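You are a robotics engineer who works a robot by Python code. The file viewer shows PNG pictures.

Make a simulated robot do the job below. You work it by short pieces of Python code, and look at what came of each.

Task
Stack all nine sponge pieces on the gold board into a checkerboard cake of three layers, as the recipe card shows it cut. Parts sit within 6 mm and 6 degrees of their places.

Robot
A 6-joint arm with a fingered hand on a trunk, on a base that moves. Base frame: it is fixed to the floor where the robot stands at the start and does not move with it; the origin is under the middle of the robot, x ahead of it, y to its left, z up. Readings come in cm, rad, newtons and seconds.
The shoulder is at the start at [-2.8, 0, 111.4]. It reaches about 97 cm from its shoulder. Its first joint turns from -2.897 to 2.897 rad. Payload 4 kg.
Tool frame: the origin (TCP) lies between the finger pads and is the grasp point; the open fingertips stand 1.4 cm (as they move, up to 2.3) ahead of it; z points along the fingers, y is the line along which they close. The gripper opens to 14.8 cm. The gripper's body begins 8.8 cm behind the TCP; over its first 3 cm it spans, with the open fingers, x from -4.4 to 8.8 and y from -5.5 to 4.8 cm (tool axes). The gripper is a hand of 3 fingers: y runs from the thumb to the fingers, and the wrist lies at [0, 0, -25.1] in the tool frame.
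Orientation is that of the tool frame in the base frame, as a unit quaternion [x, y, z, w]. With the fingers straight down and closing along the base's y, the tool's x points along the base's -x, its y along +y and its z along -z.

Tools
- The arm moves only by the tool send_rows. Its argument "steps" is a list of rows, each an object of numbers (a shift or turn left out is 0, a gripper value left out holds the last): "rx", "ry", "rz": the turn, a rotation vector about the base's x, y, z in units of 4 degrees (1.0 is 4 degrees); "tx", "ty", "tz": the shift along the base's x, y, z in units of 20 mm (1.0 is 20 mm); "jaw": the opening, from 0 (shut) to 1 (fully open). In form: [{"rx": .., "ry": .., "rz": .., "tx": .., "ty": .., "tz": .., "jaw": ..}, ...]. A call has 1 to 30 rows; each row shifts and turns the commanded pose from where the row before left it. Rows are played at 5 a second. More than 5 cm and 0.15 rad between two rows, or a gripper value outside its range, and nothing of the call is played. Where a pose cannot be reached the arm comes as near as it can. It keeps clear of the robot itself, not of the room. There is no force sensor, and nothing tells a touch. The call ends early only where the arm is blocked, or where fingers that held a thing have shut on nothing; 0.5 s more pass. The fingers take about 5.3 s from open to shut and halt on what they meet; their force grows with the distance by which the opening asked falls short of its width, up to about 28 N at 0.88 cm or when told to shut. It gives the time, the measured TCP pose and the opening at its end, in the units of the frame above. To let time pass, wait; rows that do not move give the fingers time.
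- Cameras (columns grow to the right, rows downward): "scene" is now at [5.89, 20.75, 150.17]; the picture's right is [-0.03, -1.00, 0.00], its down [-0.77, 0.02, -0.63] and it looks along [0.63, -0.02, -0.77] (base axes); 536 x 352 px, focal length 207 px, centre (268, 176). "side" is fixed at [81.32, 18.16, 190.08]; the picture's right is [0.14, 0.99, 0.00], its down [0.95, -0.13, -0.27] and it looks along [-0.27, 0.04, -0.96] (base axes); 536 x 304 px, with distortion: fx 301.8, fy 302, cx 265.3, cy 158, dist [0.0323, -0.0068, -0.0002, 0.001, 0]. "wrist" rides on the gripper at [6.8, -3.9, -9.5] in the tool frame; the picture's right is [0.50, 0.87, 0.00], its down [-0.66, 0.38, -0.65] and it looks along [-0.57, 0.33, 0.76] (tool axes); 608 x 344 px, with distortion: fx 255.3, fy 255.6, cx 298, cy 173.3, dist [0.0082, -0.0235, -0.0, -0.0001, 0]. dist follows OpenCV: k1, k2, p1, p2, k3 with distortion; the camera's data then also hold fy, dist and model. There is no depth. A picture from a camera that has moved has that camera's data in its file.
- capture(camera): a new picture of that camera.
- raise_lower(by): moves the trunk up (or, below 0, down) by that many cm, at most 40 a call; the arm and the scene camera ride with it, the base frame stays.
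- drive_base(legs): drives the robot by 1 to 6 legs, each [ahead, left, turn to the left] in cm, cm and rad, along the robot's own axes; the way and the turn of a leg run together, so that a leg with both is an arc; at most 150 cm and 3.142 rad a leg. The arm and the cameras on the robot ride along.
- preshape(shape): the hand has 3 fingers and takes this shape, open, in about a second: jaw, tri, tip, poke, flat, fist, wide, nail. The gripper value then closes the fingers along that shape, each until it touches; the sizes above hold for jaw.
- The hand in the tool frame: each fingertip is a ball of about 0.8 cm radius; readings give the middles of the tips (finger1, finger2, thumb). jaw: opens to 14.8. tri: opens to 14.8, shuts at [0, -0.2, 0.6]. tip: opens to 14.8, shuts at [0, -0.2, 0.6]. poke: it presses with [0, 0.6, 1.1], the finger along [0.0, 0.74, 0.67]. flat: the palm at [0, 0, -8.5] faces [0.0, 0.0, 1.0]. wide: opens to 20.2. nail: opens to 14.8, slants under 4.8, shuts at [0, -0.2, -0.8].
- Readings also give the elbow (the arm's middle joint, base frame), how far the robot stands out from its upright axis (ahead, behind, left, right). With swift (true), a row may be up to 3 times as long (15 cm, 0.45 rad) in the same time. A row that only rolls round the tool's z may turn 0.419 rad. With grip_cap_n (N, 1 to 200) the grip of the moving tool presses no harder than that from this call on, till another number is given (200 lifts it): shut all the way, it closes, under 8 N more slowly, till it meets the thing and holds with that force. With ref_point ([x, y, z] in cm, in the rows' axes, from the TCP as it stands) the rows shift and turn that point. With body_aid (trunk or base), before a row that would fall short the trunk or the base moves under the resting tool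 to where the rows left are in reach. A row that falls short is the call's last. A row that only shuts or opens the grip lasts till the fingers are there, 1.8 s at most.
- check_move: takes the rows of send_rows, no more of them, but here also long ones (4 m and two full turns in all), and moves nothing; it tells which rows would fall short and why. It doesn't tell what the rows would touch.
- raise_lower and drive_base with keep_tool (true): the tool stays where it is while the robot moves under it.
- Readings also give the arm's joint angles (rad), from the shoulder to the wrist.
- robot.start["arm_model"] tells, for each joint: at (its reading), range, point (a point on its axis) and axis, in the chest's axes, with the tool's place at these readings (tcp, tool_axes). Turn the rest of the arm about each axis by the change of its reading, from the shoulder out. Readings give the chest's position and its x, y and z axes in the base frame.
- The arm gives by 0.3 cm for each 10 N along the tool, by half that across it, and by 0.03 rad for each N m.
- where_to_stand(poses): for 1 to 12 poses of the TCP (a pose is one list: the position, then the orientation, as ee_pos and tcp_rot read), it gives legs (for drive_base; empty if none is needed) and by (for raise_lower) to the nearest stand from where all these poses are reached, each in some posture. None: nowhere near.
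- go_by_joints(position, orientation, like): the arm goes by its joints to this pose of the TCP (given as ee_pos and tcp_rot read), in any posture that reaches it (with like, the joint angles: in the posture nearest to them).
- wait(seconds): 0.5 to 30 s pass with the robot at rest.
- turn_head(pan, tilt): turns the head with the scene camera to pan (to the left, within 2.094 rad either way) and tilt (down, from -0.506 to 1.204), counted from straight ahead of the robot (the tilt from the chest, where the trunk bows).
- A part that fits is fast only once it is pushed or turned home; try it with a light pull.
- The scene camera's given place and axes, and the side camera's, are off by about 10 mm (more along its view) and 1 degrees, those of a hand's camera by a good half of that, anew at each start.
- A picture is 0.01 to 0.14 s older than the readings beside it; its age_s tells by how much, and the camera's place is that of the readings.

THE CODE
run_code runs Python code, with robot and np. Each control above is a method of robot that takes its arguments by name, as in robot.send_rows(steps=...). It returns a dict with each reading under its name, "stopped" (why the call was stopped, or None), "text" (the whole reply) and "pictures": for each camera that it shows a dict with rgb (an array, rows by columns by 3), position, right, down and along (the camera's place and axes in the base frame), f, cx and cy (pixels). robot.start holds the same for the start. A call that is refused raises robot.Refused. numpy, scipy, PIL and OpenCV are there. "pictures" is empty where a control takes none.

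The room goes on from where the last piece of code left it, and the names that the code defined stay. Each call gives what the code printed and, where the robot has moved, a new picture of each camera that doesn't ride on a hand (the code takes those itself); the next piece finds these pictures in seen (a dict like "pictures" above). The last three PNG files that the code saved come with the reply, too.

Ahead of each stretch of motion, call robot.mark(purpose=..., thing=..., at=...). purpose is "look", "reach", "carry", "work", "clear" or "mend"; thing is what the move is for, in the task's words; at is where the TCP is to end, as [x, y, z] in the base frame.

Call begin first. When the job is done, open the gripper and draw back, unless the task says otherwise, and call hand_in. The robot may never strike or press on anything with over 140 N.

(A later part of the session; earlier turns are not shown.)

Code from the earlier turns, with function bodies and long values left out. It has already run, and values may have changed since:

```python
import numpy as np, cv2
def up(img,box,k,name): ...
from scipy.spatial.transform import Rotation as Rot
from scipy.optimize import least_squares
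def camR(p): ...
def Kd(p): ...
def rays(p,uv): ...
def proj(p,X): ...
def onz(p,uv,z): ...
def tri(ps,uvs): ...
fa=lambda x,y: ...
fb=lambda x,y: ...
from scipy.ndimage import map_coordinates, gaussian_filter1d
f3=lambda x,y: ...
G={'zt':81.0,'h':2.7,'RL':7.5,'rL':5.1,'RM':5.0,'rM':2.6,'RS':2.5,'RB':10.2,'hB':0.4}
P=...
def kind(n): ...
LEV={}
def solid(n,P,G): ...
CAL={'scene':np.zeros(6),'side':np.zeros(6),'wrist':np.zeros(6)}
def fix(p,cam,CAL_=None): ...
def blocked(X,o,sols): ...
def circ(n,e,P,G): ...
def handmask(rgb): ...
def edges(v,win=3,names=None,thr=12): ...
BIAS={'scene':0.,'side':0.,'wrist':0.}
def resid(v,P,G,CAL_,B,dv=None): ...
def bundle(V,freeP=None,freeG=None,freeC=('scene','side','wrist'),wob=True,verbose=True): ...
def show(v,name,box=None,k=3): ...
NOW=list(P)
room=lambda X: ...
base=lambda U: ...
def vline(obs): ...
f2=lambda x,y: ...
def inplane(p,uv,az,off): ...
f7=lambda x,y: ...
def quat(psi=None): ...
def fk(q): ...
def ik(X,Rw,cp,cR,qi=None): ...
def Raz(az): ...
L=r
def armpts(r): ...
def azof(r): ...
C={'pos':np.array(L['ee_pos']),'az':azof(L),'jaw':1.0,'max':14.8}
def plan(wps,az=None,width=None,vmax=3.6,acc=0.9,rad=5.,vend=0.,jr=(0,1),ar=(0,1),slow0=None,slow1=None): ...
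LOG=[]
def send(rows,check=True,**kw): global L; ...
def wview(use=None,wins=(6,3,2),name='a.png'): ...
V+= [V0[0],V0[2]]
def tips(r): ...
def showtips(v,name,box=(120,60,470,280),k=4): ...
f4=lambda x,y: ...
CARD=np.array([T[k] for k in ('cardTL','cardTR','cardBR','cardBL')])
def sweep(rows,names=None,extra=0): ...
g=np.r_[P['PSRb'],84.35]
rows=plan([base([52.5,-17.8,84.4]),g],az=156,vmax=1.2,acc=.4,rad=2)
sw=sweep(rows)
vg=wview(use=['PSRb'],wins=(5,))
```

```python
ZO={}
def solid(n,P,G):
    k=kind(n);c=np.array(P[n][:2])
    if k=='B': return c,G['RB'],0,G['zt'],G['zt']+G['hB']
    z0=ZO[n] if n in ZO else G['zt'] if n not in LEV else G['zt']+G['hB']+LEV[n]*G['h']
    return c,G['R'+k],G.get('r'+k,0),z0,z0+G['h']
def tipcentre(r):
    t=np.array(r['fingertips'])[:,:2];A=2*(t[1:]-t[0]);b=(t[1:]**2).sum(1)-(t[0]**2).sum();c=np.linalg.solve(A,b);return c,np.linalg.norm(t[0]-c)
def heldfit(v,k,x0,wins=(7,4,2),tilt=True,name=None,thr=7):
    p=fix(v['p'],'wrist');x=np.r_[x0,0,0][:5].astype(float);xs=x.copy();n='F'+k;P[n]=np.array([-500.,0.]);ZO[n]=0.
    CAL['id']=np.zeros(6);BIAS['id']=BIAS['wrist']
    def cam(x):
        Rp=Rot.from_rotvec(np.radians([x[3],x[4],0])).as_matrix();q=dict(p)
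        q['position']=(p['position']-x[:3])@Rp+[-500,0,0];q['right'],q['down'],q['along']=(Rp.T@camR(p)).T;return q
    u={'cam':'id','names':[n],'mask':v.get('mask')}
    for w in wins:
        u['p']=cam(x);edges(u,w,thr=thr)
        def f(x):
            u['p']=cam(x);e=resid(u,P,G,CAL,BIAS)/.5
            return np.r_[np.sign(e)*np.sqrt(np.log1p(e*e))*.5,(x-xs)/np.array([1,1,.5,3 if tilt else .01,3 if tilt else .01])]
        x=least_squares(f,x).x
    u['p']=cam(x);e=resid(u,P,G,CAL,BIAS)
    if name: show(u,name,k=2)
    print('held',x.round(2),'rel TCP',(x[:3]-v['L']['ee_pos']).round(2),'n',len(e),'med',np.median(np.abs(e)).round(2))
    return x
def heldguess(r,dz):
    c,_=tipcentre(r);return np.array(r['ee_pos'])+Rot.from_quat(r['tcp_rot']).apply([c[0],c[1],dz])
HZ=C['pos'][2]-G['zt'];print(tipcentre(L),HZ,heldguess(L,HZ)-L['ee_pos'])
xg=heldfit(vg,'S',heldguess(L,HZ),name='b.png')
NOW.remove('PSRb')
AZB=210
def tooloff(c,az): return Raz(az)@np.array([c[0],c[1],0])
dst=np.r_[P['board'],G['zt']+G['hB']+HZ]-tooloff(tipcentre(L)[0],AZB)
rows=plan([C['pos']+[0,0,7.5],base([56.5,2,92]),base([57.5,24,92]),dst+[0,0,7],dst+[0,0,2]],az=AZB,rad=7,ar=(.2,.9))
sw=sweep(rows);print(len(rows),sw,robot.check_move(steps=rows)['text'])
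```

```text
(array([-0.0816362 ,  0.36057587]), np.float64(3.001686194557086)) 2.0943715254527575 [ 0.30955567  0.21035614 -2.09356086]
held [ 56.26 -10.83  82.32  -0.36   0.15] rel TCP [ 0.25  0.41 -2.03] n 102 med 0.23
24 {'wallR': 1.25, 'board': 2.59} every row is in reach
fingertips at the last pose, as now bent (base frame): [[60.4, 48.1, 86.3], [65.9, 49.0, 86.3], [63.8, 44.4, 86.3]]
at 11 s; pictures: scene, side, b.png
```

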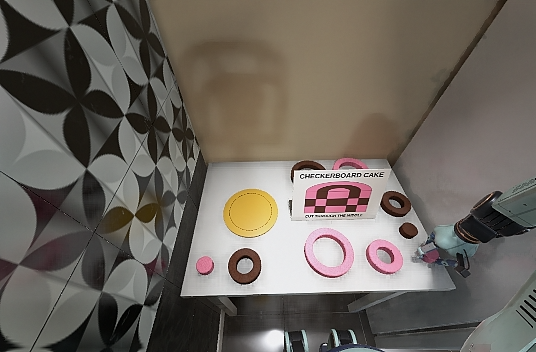

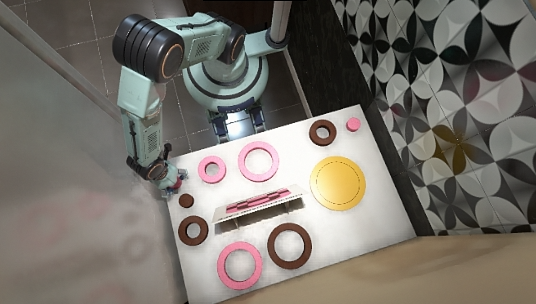

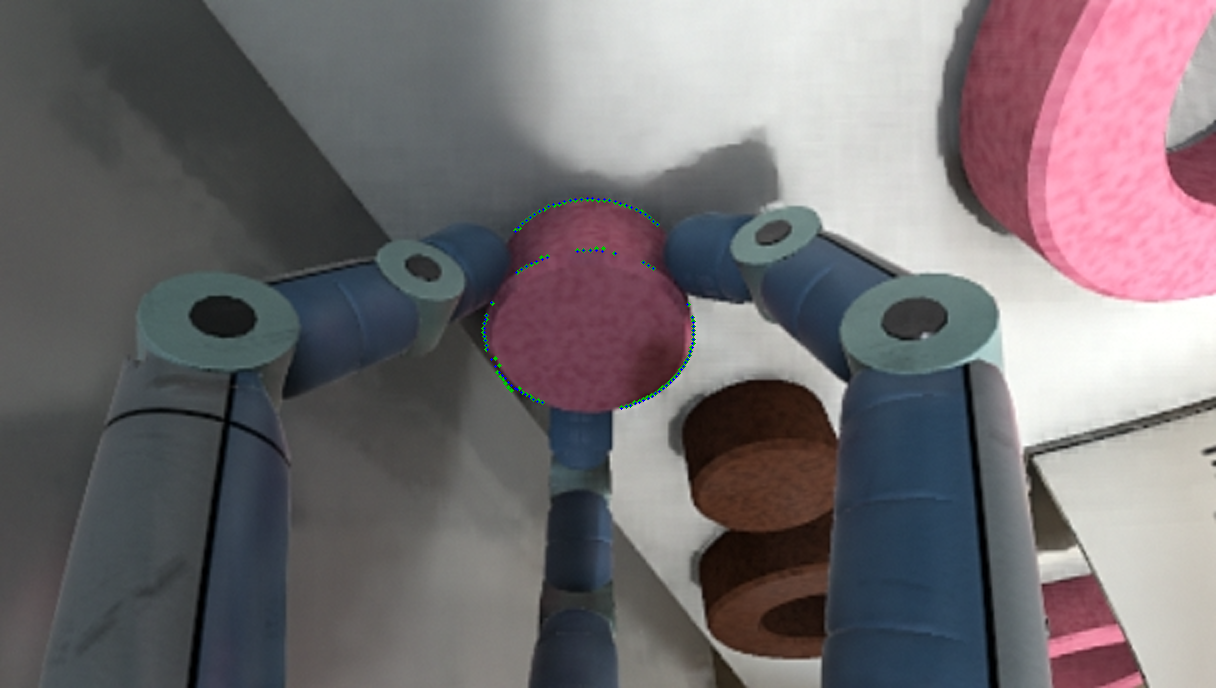

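```python
robot.mark(purpose="carry",thing="pink centre sponge piece, bottom layer",at=dst.tolist())
send(rows,check=False)
def heldview(k,use,wins=(8,4,2),**kw):
    v=wview(use=use)
    x=heldfit(v,k,heldguess(L,HZ),name='b.png',**kw)
    n='H'+k+str(len(LOG));P[n]=x[:2].copy();ZO[n]=x[2];v['names'].append(n);v['held']=x
    return v
v=heldview('S',['board','BL','BML','PSL']);V.append(v)
for w in (8,4,2):
    edges(v,w);bundle(V,verbose=(w==2))
show(v,'a.png',k=2);x=heldfit(v,'S',v['held'],wins=(3,2))
```

```text
24 rows; t 15.8 stopped None pos [63.47, 47.04, 86.86] err [-0.06  0.06  0.04] az 209.8 rot [-0.083, 0.997, -0.001, -0.001] w 4.34 [[2.69, 1.61, 0.48], [-2.7, 1.6, 0.49], [0.0, -2.64, 0.62]] chest [17.47, 12.04, 111.61]
held [63.33 47.5  84.8  -0.37  0.14] rel TCP [-0.14  0.46 -2.06] n 124 med 0.22
BL [83.1  26.94] +- [0.1 0.1]
BML [44.42 45.21] +- [0.09 0.09]
BMR [74.06 -5.02] +- [0.09 0.09]
BS [63.61 -6.89] +- [0.08 0.08]
PL1 [52.54 20.03] +- [0.08 0.08]
PL2 [87.07  9.62] +- [0.11 0.11]
PM [53.49  3.  ] +- [0.07 0.07]
PSL [42.67 57.23] +- [0.11 0.11]
PSR [52.57 -9.  ] +- [0.08 0.07]
PSRb [ 56.1  -11.11] +- [0.08 0.08]
board [63.73 47.41] +- [0.09 0.09]
{'zt': (82.17, 0.36), 'h': (2.43, 0.01), 'RL': (7.52, 0.01), 'rL': (5.04, 0.01), 'RM': (4.98, 0.01), 'rM': (2.54, 0.01), 'RS': (2.45, 0.01), 'RB': (10.11, 0.04), 'hB': (0.44, 0.06)}
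scene [-0.43 -0.26  1.52  0.13 -0.49 -0.26] [0.17 0.27 0.29 0.14 0.12 0.09] -0.14
side [ 0.55 -0.36  0.03 -0.15  0.01 -0.72] [0.37 0.44 0.36 0.22 0.19 0.09] -0.07
wrist [ 0.69  0.19  0.18 -0.21 -0.22 -0.38] [0.07 0.23 0.28 0.05 0.06 0.07] -0.15
med px [('side', 515, 0.13), ('scene', 426, 0.12), ('wrist', 567, 0.18), ('wrist', 487, 0.2), ('scene', 354, 0.13), ('wrist', 505, 0.18), ('wrist', 325, 0.26), ('wrist', 415, 0.23), ('wrist', 81, 0.14)]
held [63.36 47.53 84.73 -0.39  0.12] rel TCP [-0.11  0.49 -2.13] n 124 med 0.21
at 16 s; pictures: scene, side, b.png, a.png
```

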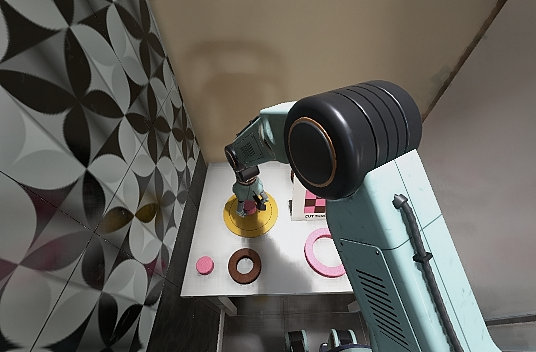

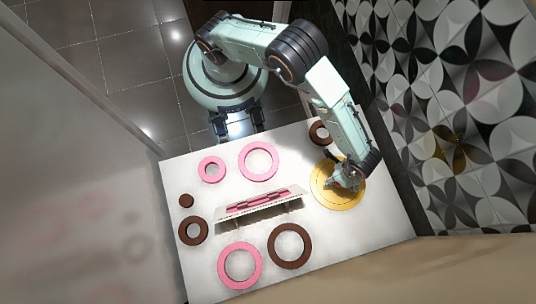

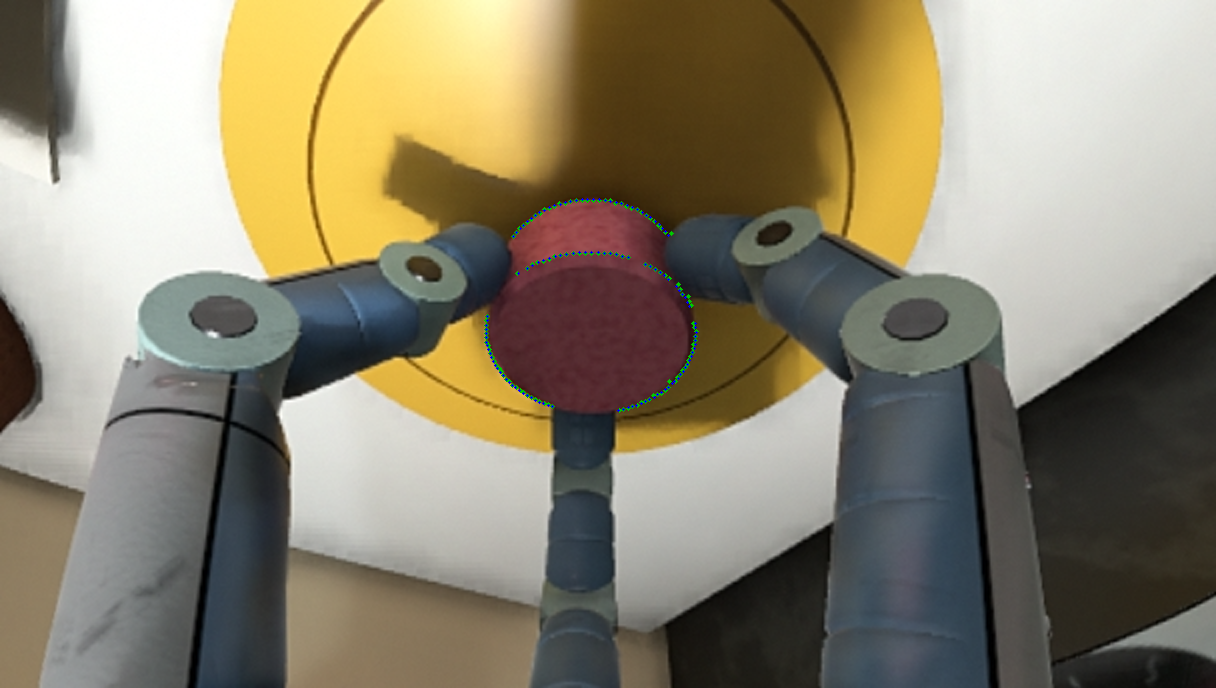

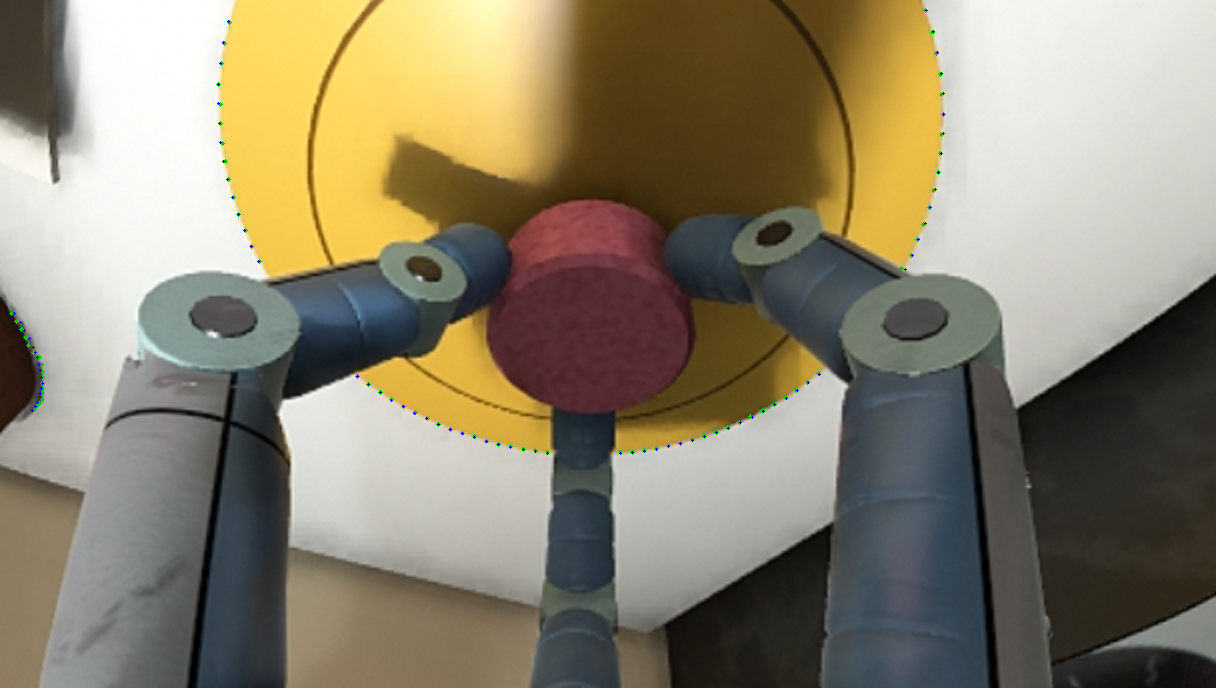

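```python
def localfit(v,n,freez=False):
    u=dict(v);u['N']={k:q for k,q in v['N'].items() if k[0]==n}
    def f(x):
        e=resid(u,P,G,CAL,BIAS,np.r_[-x[0],-x[1],-x[2],0,0,0])/.5
        return np.r_[np.sign(e)*np.sqrt(np.log1p(e*e))*.5,x[2]/(1 if freez else .002)]
    return least_squares(f,np.zeros(3)).x+np.r_[P[n],0]
print(localfit(v,'board').round(2),localfit(v,'board',True).round(2))
def linefit(v,R0=7.85):
    p=fix(v['p'],v['cam']);z=G['zt']+G['hB'];img=p['rgb'][...,0].astype(float);m=handmask(p['rgb']);out=[];rr=np.arange(R0-.5,R0+.5,.01)
    for a in np.radians(np.arange(0,360,2)):
        X=np.c_[P['board']+rr[:,None]*[np.cos(a),np.sin(a)],np.full(len(rr),z)];uv=proj(p,X)
        if uv.min()<1 or uv[:,0].max()>img.shape[1]-2 or uv[:,1].max()>img.shape[0]-2 or m[uv[:,1].astype(int),uv[:,0].astype(int)].any(): continue
        pr=gaussian_filter1d(map_coordinates(img,uv.T[::-1],order=1),3);j=pr.argmin()
        if 10<j<len(rr)-10 and pr[j]<.85*min(pr[0],pr[-1]): out.append(X[j,:2])
    out=np.array(out);o=least_squares(lambda x:np.linalg.norm(out-x[:2],axis=1)-x[2],[*P['board'],R0],loss='cauchy',f_scale=.05)
    return o.x,len(out),np.median(np.abs(o.fun))
print(linefit(v))
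g_=lambda im:(255*(im/255.)**.6).astype(np.uint8)
up(g_(V[-2]['p']['rgb']),(320,170,440,340),6,'a.png');up(g_(V[3]['p']['rgb']),(220,170,380,344),6,'b.png')
```

```text
[63.74 47.41 -0.  ] [ 6.374e+01  4.741e+01 -3.000e-02]
(array([63.75365963, 47.4031196 ,  7.83010761]), 96, np.float64(0.007009804829073207))
at 16 s; pictures: a.png, b.png
```

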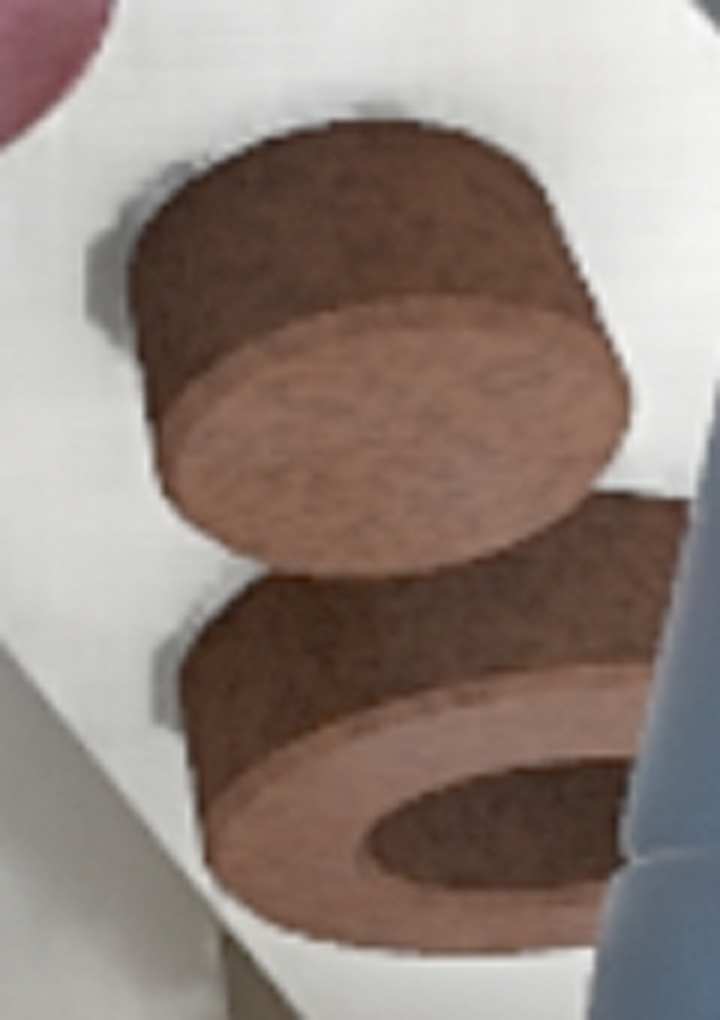

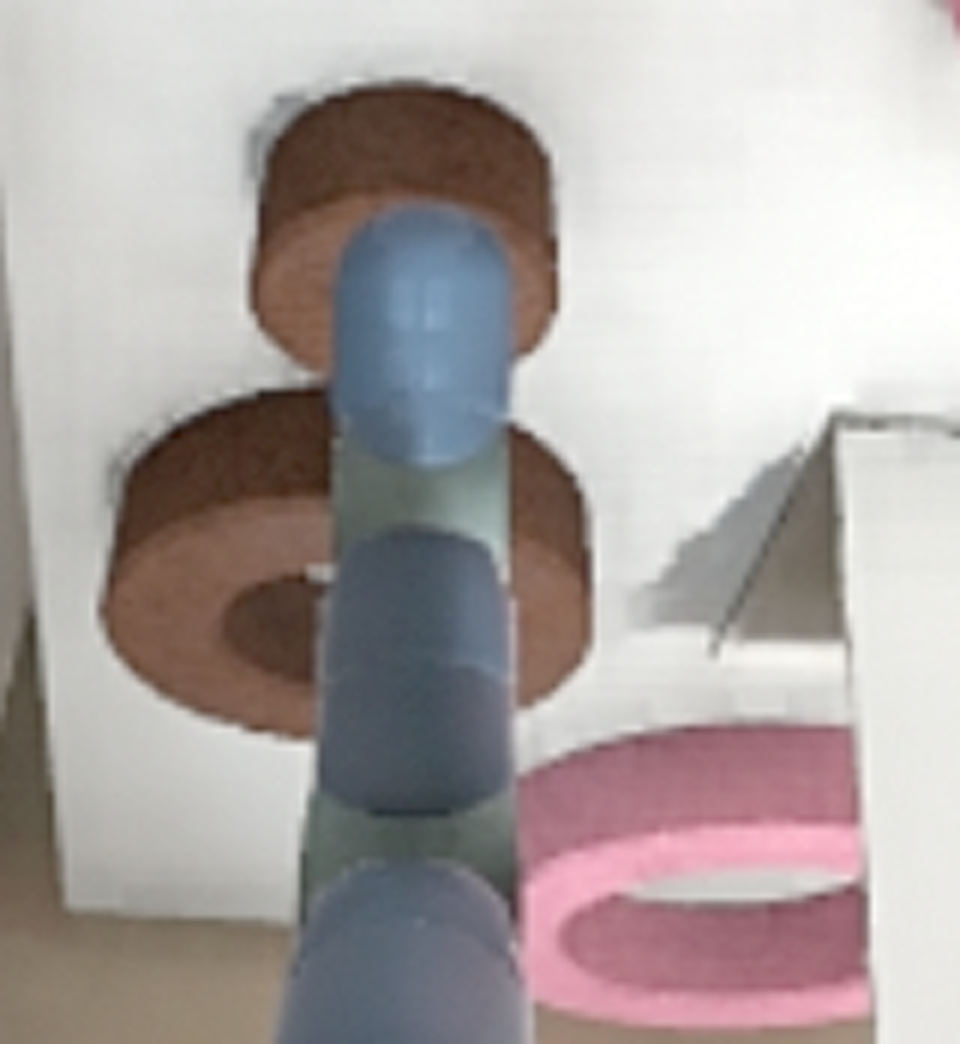

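```python
CEN=np.array([63.745,47.405])
d=np.r_[CEN-x[:2],-2.03]+tooloff([0,.12],AZB)
robot.mark(purpose="carry",thing="pink centre sponge piece, bottom layer",at=(C['pos']+d).tolist())
send(plan([C['pos']+[d[0],d[1],-1.2],C['pos']+d],vmax=.9,acc=.4),check=False)
va=heldview('S',['board']);edges(va,3);print('board',localfit(va,'board',True).round(2))
robot.mark(purpose="clear",thing="pink centre sponge piece, bottom layer",at=C['pos'].tolist())
send([{'jaw':7/14.8}],check=False)
vb=wview(use=['board'],wins=(3,));xb=heldfit(vb,'S',va['held'],name='a.png');print('board',localfit(vb,'board',True).round(2))
```

```text
5 rows; t 16.9 stopped None pos [63.72, 46.99, 85.07] err [-0.17  0.02  0.28] az 209.8 rot [-0.083, 0.997, 0.0, 0.0] w 4.38 [[2.69, 1.61, 0.48], [-2.7, 1.6, 0.49], [0.0, -2.64, 0.62]] chest [17.44, 12.0, 111.62]
held [ 6.376e+01  4.763e+01  8.304e+01  6.000e-02 -2.300e-01] rel TCP [ 0.04  0.64 -2.03] n 114 med 0.19
board [63.7  47.48  0.09]
1 rows; t 18.0 stopped None pos [63.73, 47.11, 84.88] err [-0.16  0.14  0.09] az 209.8 rot [-0.083, 0.997, -0.001, 0.0] w 7.12 [[3.86, 2.15, 0.46], [-3.67, 2.24, 0.48], [-0.07, -4.3, 0.53]] chest [17.47, 12.03, 111.61]
held [63.85 47.5  82.99  0.19 -0.28] rel TCP [ 0.12  0.39 -1.89] n 139 med 0.24
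board [6.379e+01 4.736e+01 2.000e-02]
at 18 s; pictures: scene, side, b.png, a.png
```

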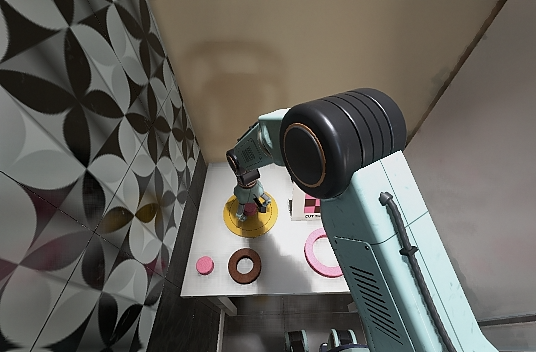

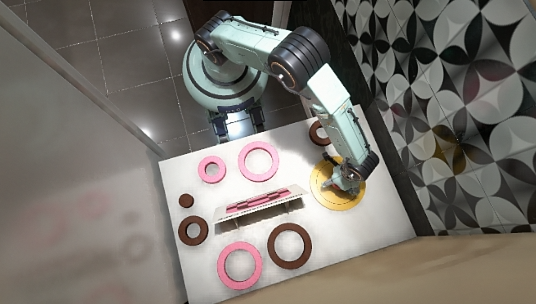

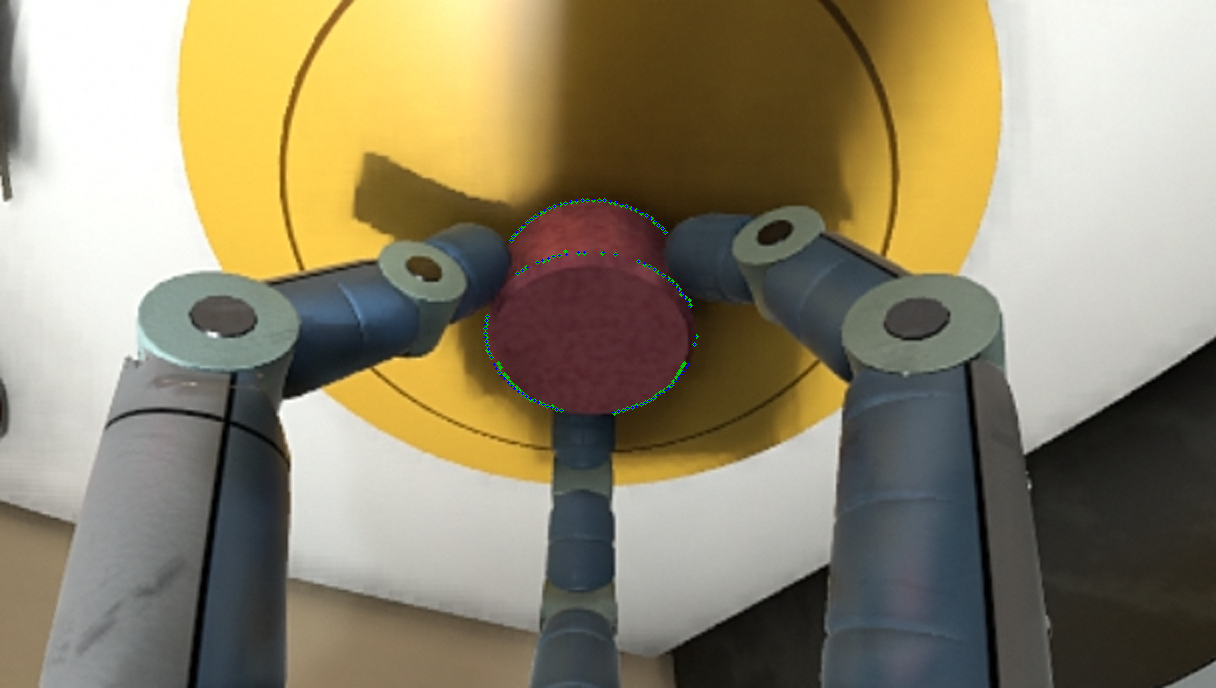

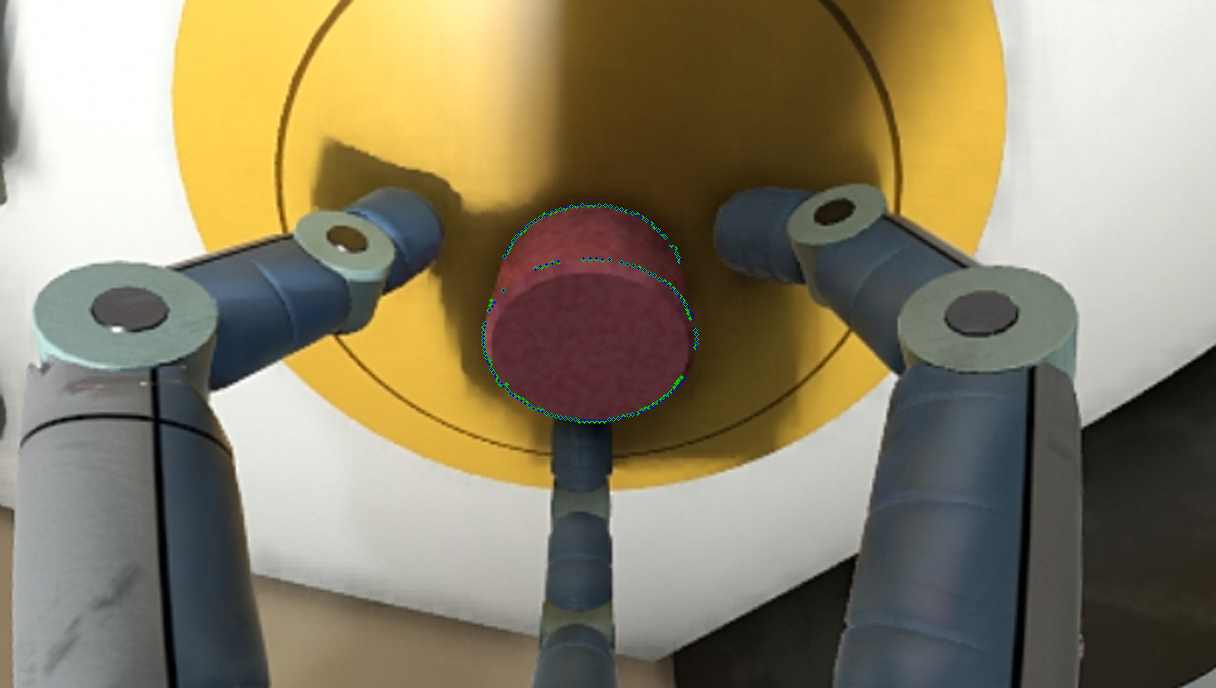

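```python
G['c']=0.33;HH=3.0
def solid(n,P,G):
    k=kind(n);c=np.array(P[n][:2])
    if k=='B': return c,G['RB'],0,G['zt']-G['c'],G['zt']+G['hB']
    z0=ZO[n] if n in ZO else G['zt'] if n not in LEV else G['zt']+G['hB']+G['c']+LEV[n]*HH
    return c,G['R'+k],G.get('r'+k,0),z0,z0+G['h']
P['0S']=CEN+[.06,.14];LEV['0S']=0;NOW.append('0S')
OFF=[-.03,.35]
g=np.r_[P['BML'],84.2]-tooloff(OFF,210)
rows=plan([C['pos']+[0,0,6],g+[0,0,7],g+[0,0,3.1]],width=12.6,rad=5,jr=(.05,.9))
print(sweep(rows))
robot.mark(purpose="reach",thing="brown middle sponge ring, bottom layer",at=g.tolist())
send(rows)
v=wview(use=['BML','PSL','board','0S','PL1']);V.append(v)
for w in (6,2):
    edges(v,w);bundle(V,verbose=(w==2))
show(v,'a.png',k=2);print(localfit(v,'BML',True).round(2))
```

```text
{'BML': 1.94, 'board': 0.8, '0S': 0.71}
check: every row is in reach | fingertips at the last pose, as now bent (base frame): [[40.1, 46.4, 86.9], [47.5, 47.7, 86.9], [45.0, 40.6, 86.8]]
12 rows; t 20.8 stopped None pos [44.25, 44.79, 87.4] err [-0.2  -0.07  0.1 ] az 209.8 rot [-0.083, 0.997, -0.001, -0.001] w 12.43 [[6.11, 3.59, 0.57], [-6.08, 3.53, 0.58], [-0.04, -7.09, 0.57]] chest [17.47, 12.03, 111.61]
0S [63.87 47.61] +- [0.16 0.1 ]
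BL [83.06 26.96] +- [0.1 0.1]
BML [44.36 45.2 ] +- [0.08 0.08]
BMR [74.02 -5.04] +- [0.09 0.09]
BS [63.58 -6.91] +- [0.08 0.08]
PL1 [52.51 20.  ] +- [0.07 0.08]
PL2 [87.03  9.61] +- [0.11 0.1 ]
PM [53.46  2.97] +- [0.07 0.07]
PSL [42.62 57.23] +- [0.08 0.09]
PSR [52.54 -9.02] +- [0.07 0.07]
PSRb [ 56.07 -11.14] +- [0.08 0.07]
board [63.69 47.4 ] +- [0.08 0.09]
{'zt': (82.18, 0.36), 'h': (2.43, 0.01), 'RL': (7.53, 0.01), 'rL': (5.04, 0.01), 'RM': (4.98, 0.01), 'rM': (2.54, 0.01), 'RS': (2.46, 0.01), 'RB': (10.04, 0.03), 'hB': (0.52, 0.04), 'c': (0.21, 0.06)}
scene [-0.42 -0.26  1.47  0.1  -0.49 -0.26] [0.16 0.27 0.29 0.13 0.12 0.08] -0.13
side [ 0.6  -0.41  0.01 -0.16 -0.03 -0.73] [0.37 0.43 0.36 0.22 0.18 0.08] -0.06
wrist [ 0.66  0.17  0.16 -0.19 -0.22 -0.37] [0.07 0.23 0.28 0.05 0.05 0.06] -0.18
med px [('side', 515, 0.14), ('scene', 426, 0.12), ('wrist', 567, 0.17), ('wrist', 487, 0.2), ('scene', 354, 0.12), ('wrist', 505, 0.18), ('wrist', 325, 0.27), ('wrist', 415, 0.23), ('wrist', 81, 0.15), ('wrist', 370, 0.21)]
[4.436e+01 4.528e+01 2.000e-02]
at 21 s; pictures: scene, side, a.png
```

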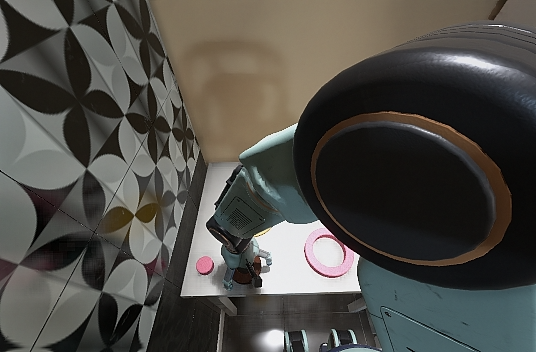

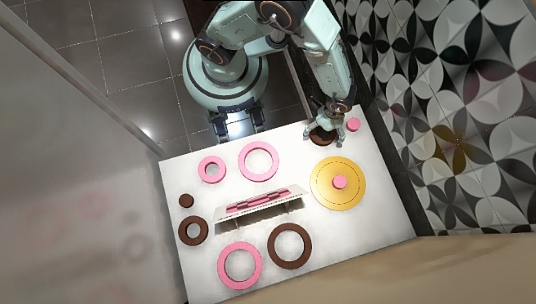

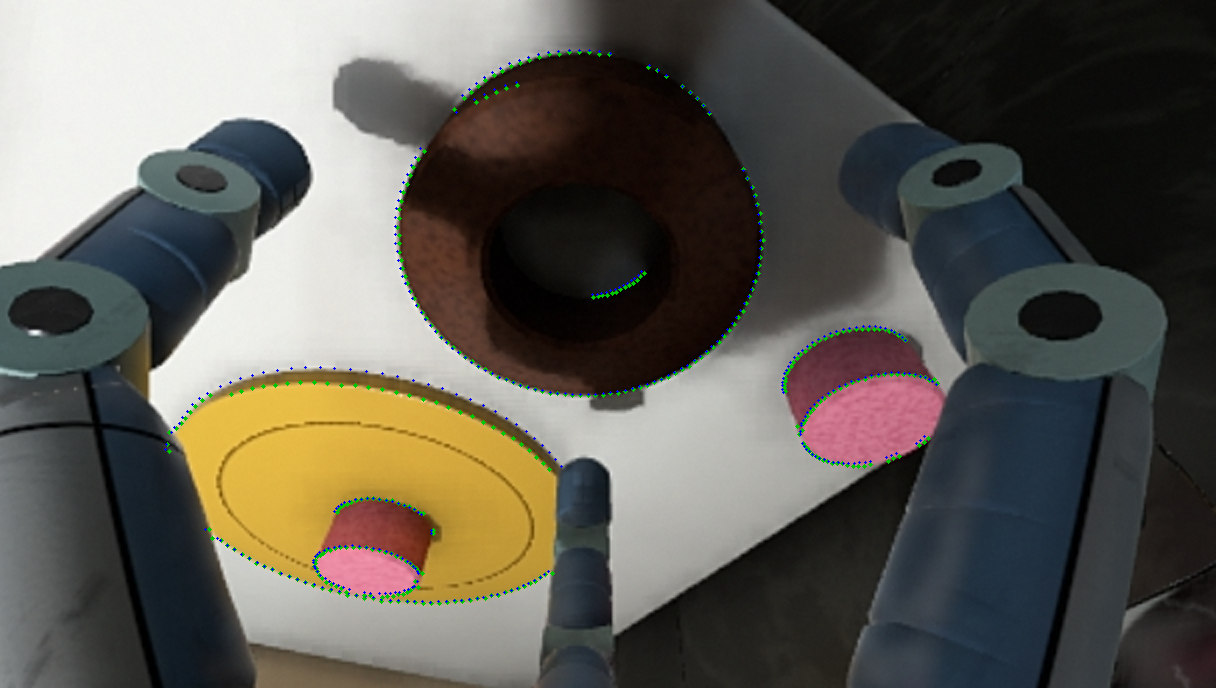

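```python
G['hB']=.5;G['c']=.3
C['pos']=C['pos']+[-.15,0,.07]
def locate(v,n,wins=(6,3,2),thr=7,freez=False):
    u=dict(v);old=np.array(P[n])
    for w in wins:
        edges(u,w,names=[n],thr=thr);x=localfit(u,n,freez);P[n]=x[:2]
    e=resid(u,P,G,CAL,BIAS,np.r_[0,0,-x[2],0,0,0]);P[n]=old
    print(n,'at',x.round(2),'moved',(x[:2]-old).round(2),'n',len(e),'med',np.median(np.abs(e)).round(2) if len(e) else None)
    v['E'].update(u['E']);v['N'].update(u['N'])
    return x,len(e),(np.median(np.abs(e)) if len(e) else 9)
def grasp(n,z=84.2,cap=8,off=None):
    global HZ,vg
    g=np.r_[P[n],z]-tooloff(OFF if off is None else off,C['az'])
    rows=plan([g+[0,0,2],g],vmax=1.6,acc=.6);print(sweep(rows));send(rows,check=False)
    v=wview(use=[n],wins=(3,));x,cnt,med=locate(v,n);show(v,'a.png',k=2)
    if L['stopped'] or cnt<50 or med>.6 or np.linalg.norm(x[:2]-P[n])>.4: print('NOT CLOSING');return False
    HZ=C['pos'][2]-G['zt']
    send([{'jaw':0.0}],check=False,grip_cap_n=cap);print(tipcentre(L))
    vg=wview(use=[n],wins=(3,));heldfit(vg,kind(n),heldguess(L,HZ),name='b.png');NOW.remove(n);return True
grasp('BML')
```

```text
{'BML': 1.03}
5 rows; t 22.0 stopped None pos [44.22, 44.79, 84.06] err [-0.17 -0.06 -0.14] az 209.8 rot [-0.083, 0.997, -0.001, -0.001] w 12.41 [[6.11, 3.59, 0.57], [-6.08, 3.53, 0.58], [-0.04, -7.09, 0.57]] chest [17.47, 12.03, 111.61]
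BML at [44.4  45.29  0.  ] moved [0.04 0.09] n 157 med 0.9
NOT CLOSING
at 22 s; pictures: scene, side, a.png
```

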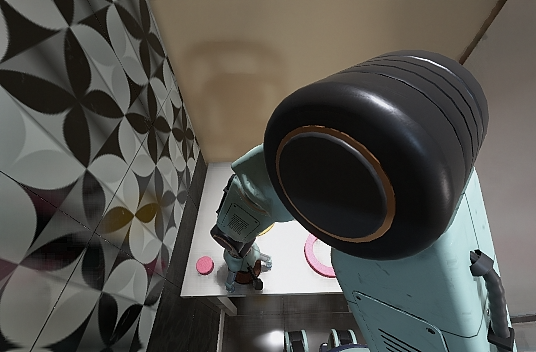

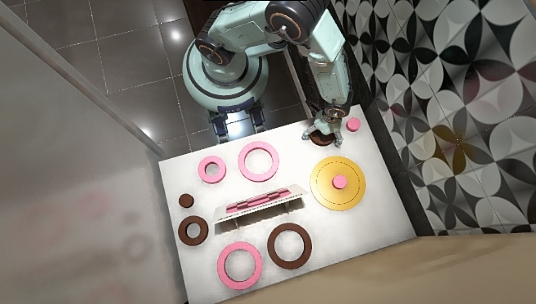

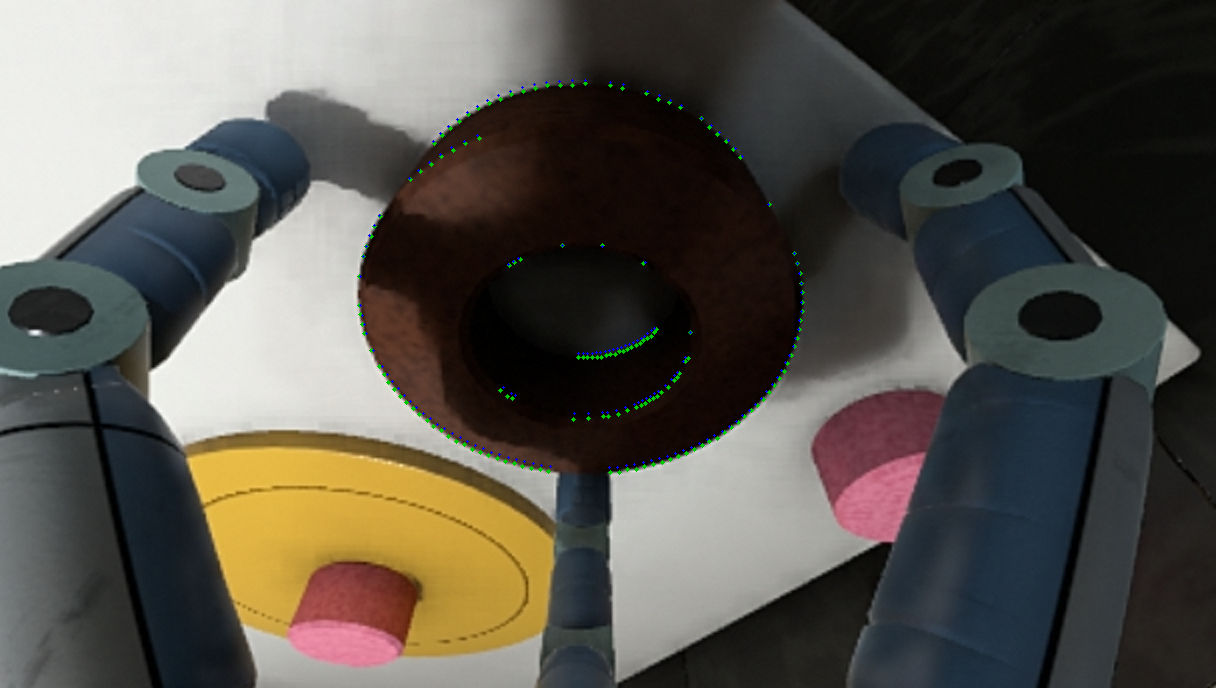

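```python
def close(n,cap=8):
    global HZ,vg
    HZ=L['ee_pos'][2]-G['zt']
    send([{'jaw':0.0}],check=False,grip_cap_n=cap);c,rr=tipcentre(L);print(c,rr)
    vg=wview(use=[n],wins=(3,));vg['held']=heldfit(vg,kind(n),heldguess(L,HZ),name='c.png');NOW.remove(n)
    return abs(rr-.6-G['R'+kind(n)])<.4
def descend(n,z=84.2,off=None):
    g=np.r_[P[n],z]-tooloff(OFF if off is None else off,C['az'])
    C['pos']=C['pos']+.7*(np.array(L['ee_pos'])-C['pos'])
    rows=plan([g+[0,0,2],g],vmax=1.6,acc=.6);print(sweep(rows));send(rows,check=False)
    v=wview(use=[n],wins=(3,));x,cnt,med=locate(v,n,freez=True);show(v,'a.png',k=2)
    if L['stopped'] or cnt<50 or med>.7 or np.linalg.norm(x[:2]-P[n])>.4: print('NOT CLOSING');return False
    return True
def zplace(lev): return G['zt']+.8+lev*HH
if close('BML'):
    dst=np.r_[CEN,zplace(0)+HZ]-tooloff(tipcentre(L)[0]+[0,.1],AZB)
    rows=plan([C['pos']+[0,0,7.5],dst+[0,0,7.5],dst+[0,0,3.8]],az=AZB,rad=5)
    print(sweep(rows))
    robot.mark(purpose="carry",thing="brown middle sponge ring, bottom layer",at=dst.tolist())
    send(rows)
    v=heldview('M',['board','0S']);xb=locate(v,'board',freez=True)[0];xi=locate(v,'0S')[0];show(v,'a.png',k=2)
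```

```text
1 rows; t 24.0 stopped None pos [44.22, 44.8, 84.09] err [-0.17 -0.05 -0.11] az 209.8 rot [-0.083, 0.997, -0.001, 0.0] w 9.34 [[4.64, 2.6, 0.57], [-4.73, 2.72, 0.66], [0.0, -5.74, 0.59]] chest [17.47, 12.03, 111.61]
[-0.08205789 -0.23360329] 5.507008104714841
held [44.43 44.83 82.28  0.11 -0.56] rel TCP [ 0.21  0.03 -1.81] n 181 med 0.22
{'0S': 1.75}
check: every row is in reach | fingertips at the last pose, as now bent (base frame): [[58.6, 49.3, 88.0], [67.8, 51.0, 88.1], [64.6, 41.9, 88.1]]
12 rows; t 26.8 stopped None pos [63.73, 47.53, 88.81] err [0.09 0.01 0.15] az 209.8 rot [-0.083, 0.997, -0.001, -0.001] w 9.33 [[4.64, 2.6, 0.57], [-4.62, 2.66, 0.64], [0.05, -5.79, 0.51]] chest [17.47, 12.04, 111.61]
held [63.78 47.33 86.77  1.42 -0.96] rel TCP [ 0.05 -0.2  -2.04] n 209 med 0.31
board at [63.62 47.33  0.08] moved [-0.06 -0.07] n 28 med 0.17
0S at [63.72 47.59 -0.  ] moved [-0.15 -0.02] n 43 med 0.22
at 27 s; pictures: scene, side, c.png, b.png, a.png
```

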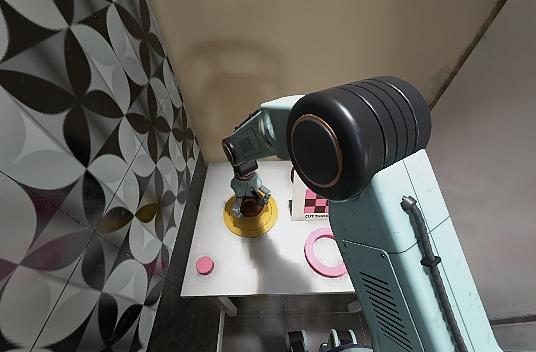

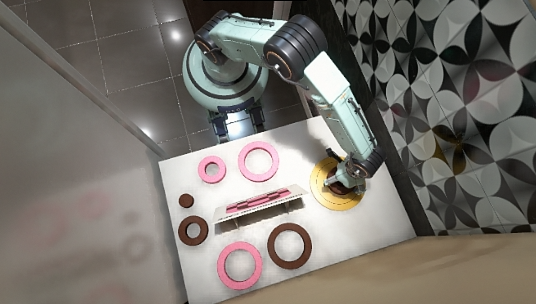

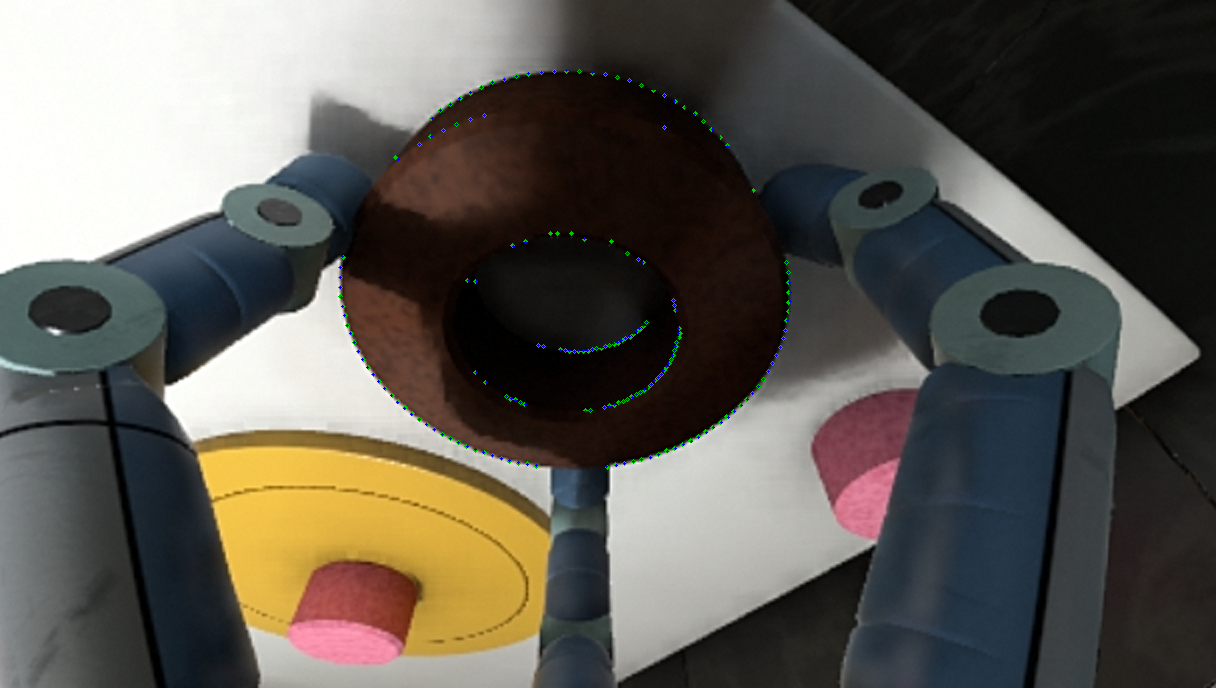

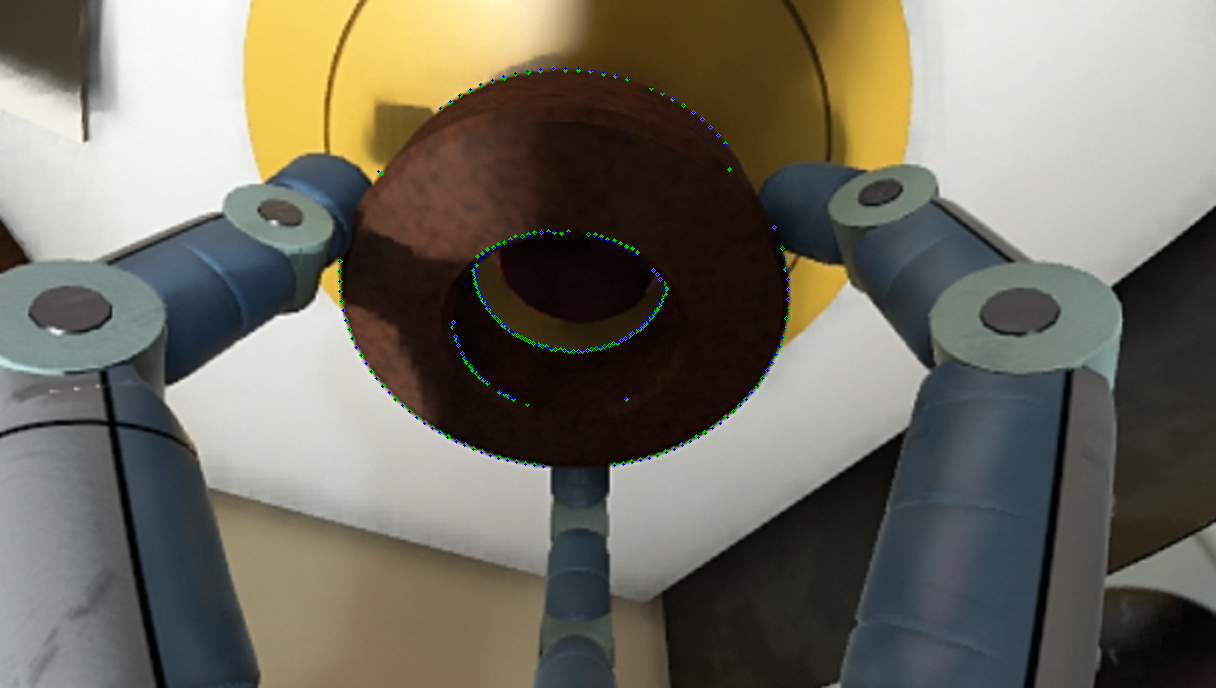

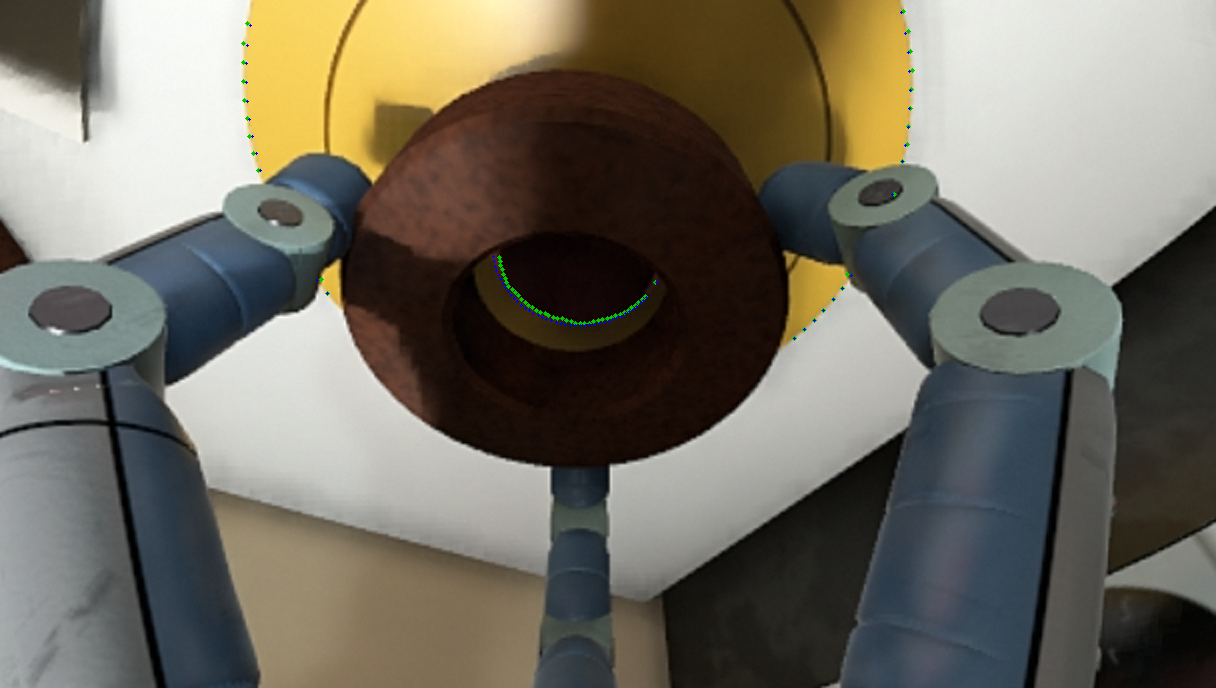

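```python
OFF=[0,0]
def lower(dxy,dz,k,lev,first=.6):
    global va
    p0=C['pos'].copy()
    send(plan([p0+[dxy[0],dxy[1],-first],p0+[dxy[0],dxy[1],-dz]],vmax=.7,acc=.3,rad=.4),check=False)
    va=heldview(k,['board']);xb=locate(va,'board',freez=True)[0]
    e=va['held'][:3]-xb-[0,0,zplace(lev)];print('piece - place',e.round(2));return e
e=lower([-.08,.17],3.8,'M',0)
```

```text
8 rows; t 28.9 stopped None pos [63.6, 47.67, 84.92] err [ 0.04 -0.02  0.06] az 209.8 rot [-0.083, 0.997, -0.001, 0.0] w 9.33 [[4.64, 2.6, 0.57], [-4.62, 2.66, 0.64], [0.05, -5.79, 0.51]] chest [17.46, 12.04, 111.61]
held [6.382e+01 4.766e+01 8.286e+01 2.260e+00 4.000e-02] rel TCP [ 0.22 -0.01 -2.06] n 185 med 0.55
board at [ 6.369e+01  4.744e+01 -1.000e-02] moved [0.01 0.03] n 66 med 0.14
piece - place [ 0.13  0.22 -0.1 ]
at 29 s; pictures: scene, side, b.png
```

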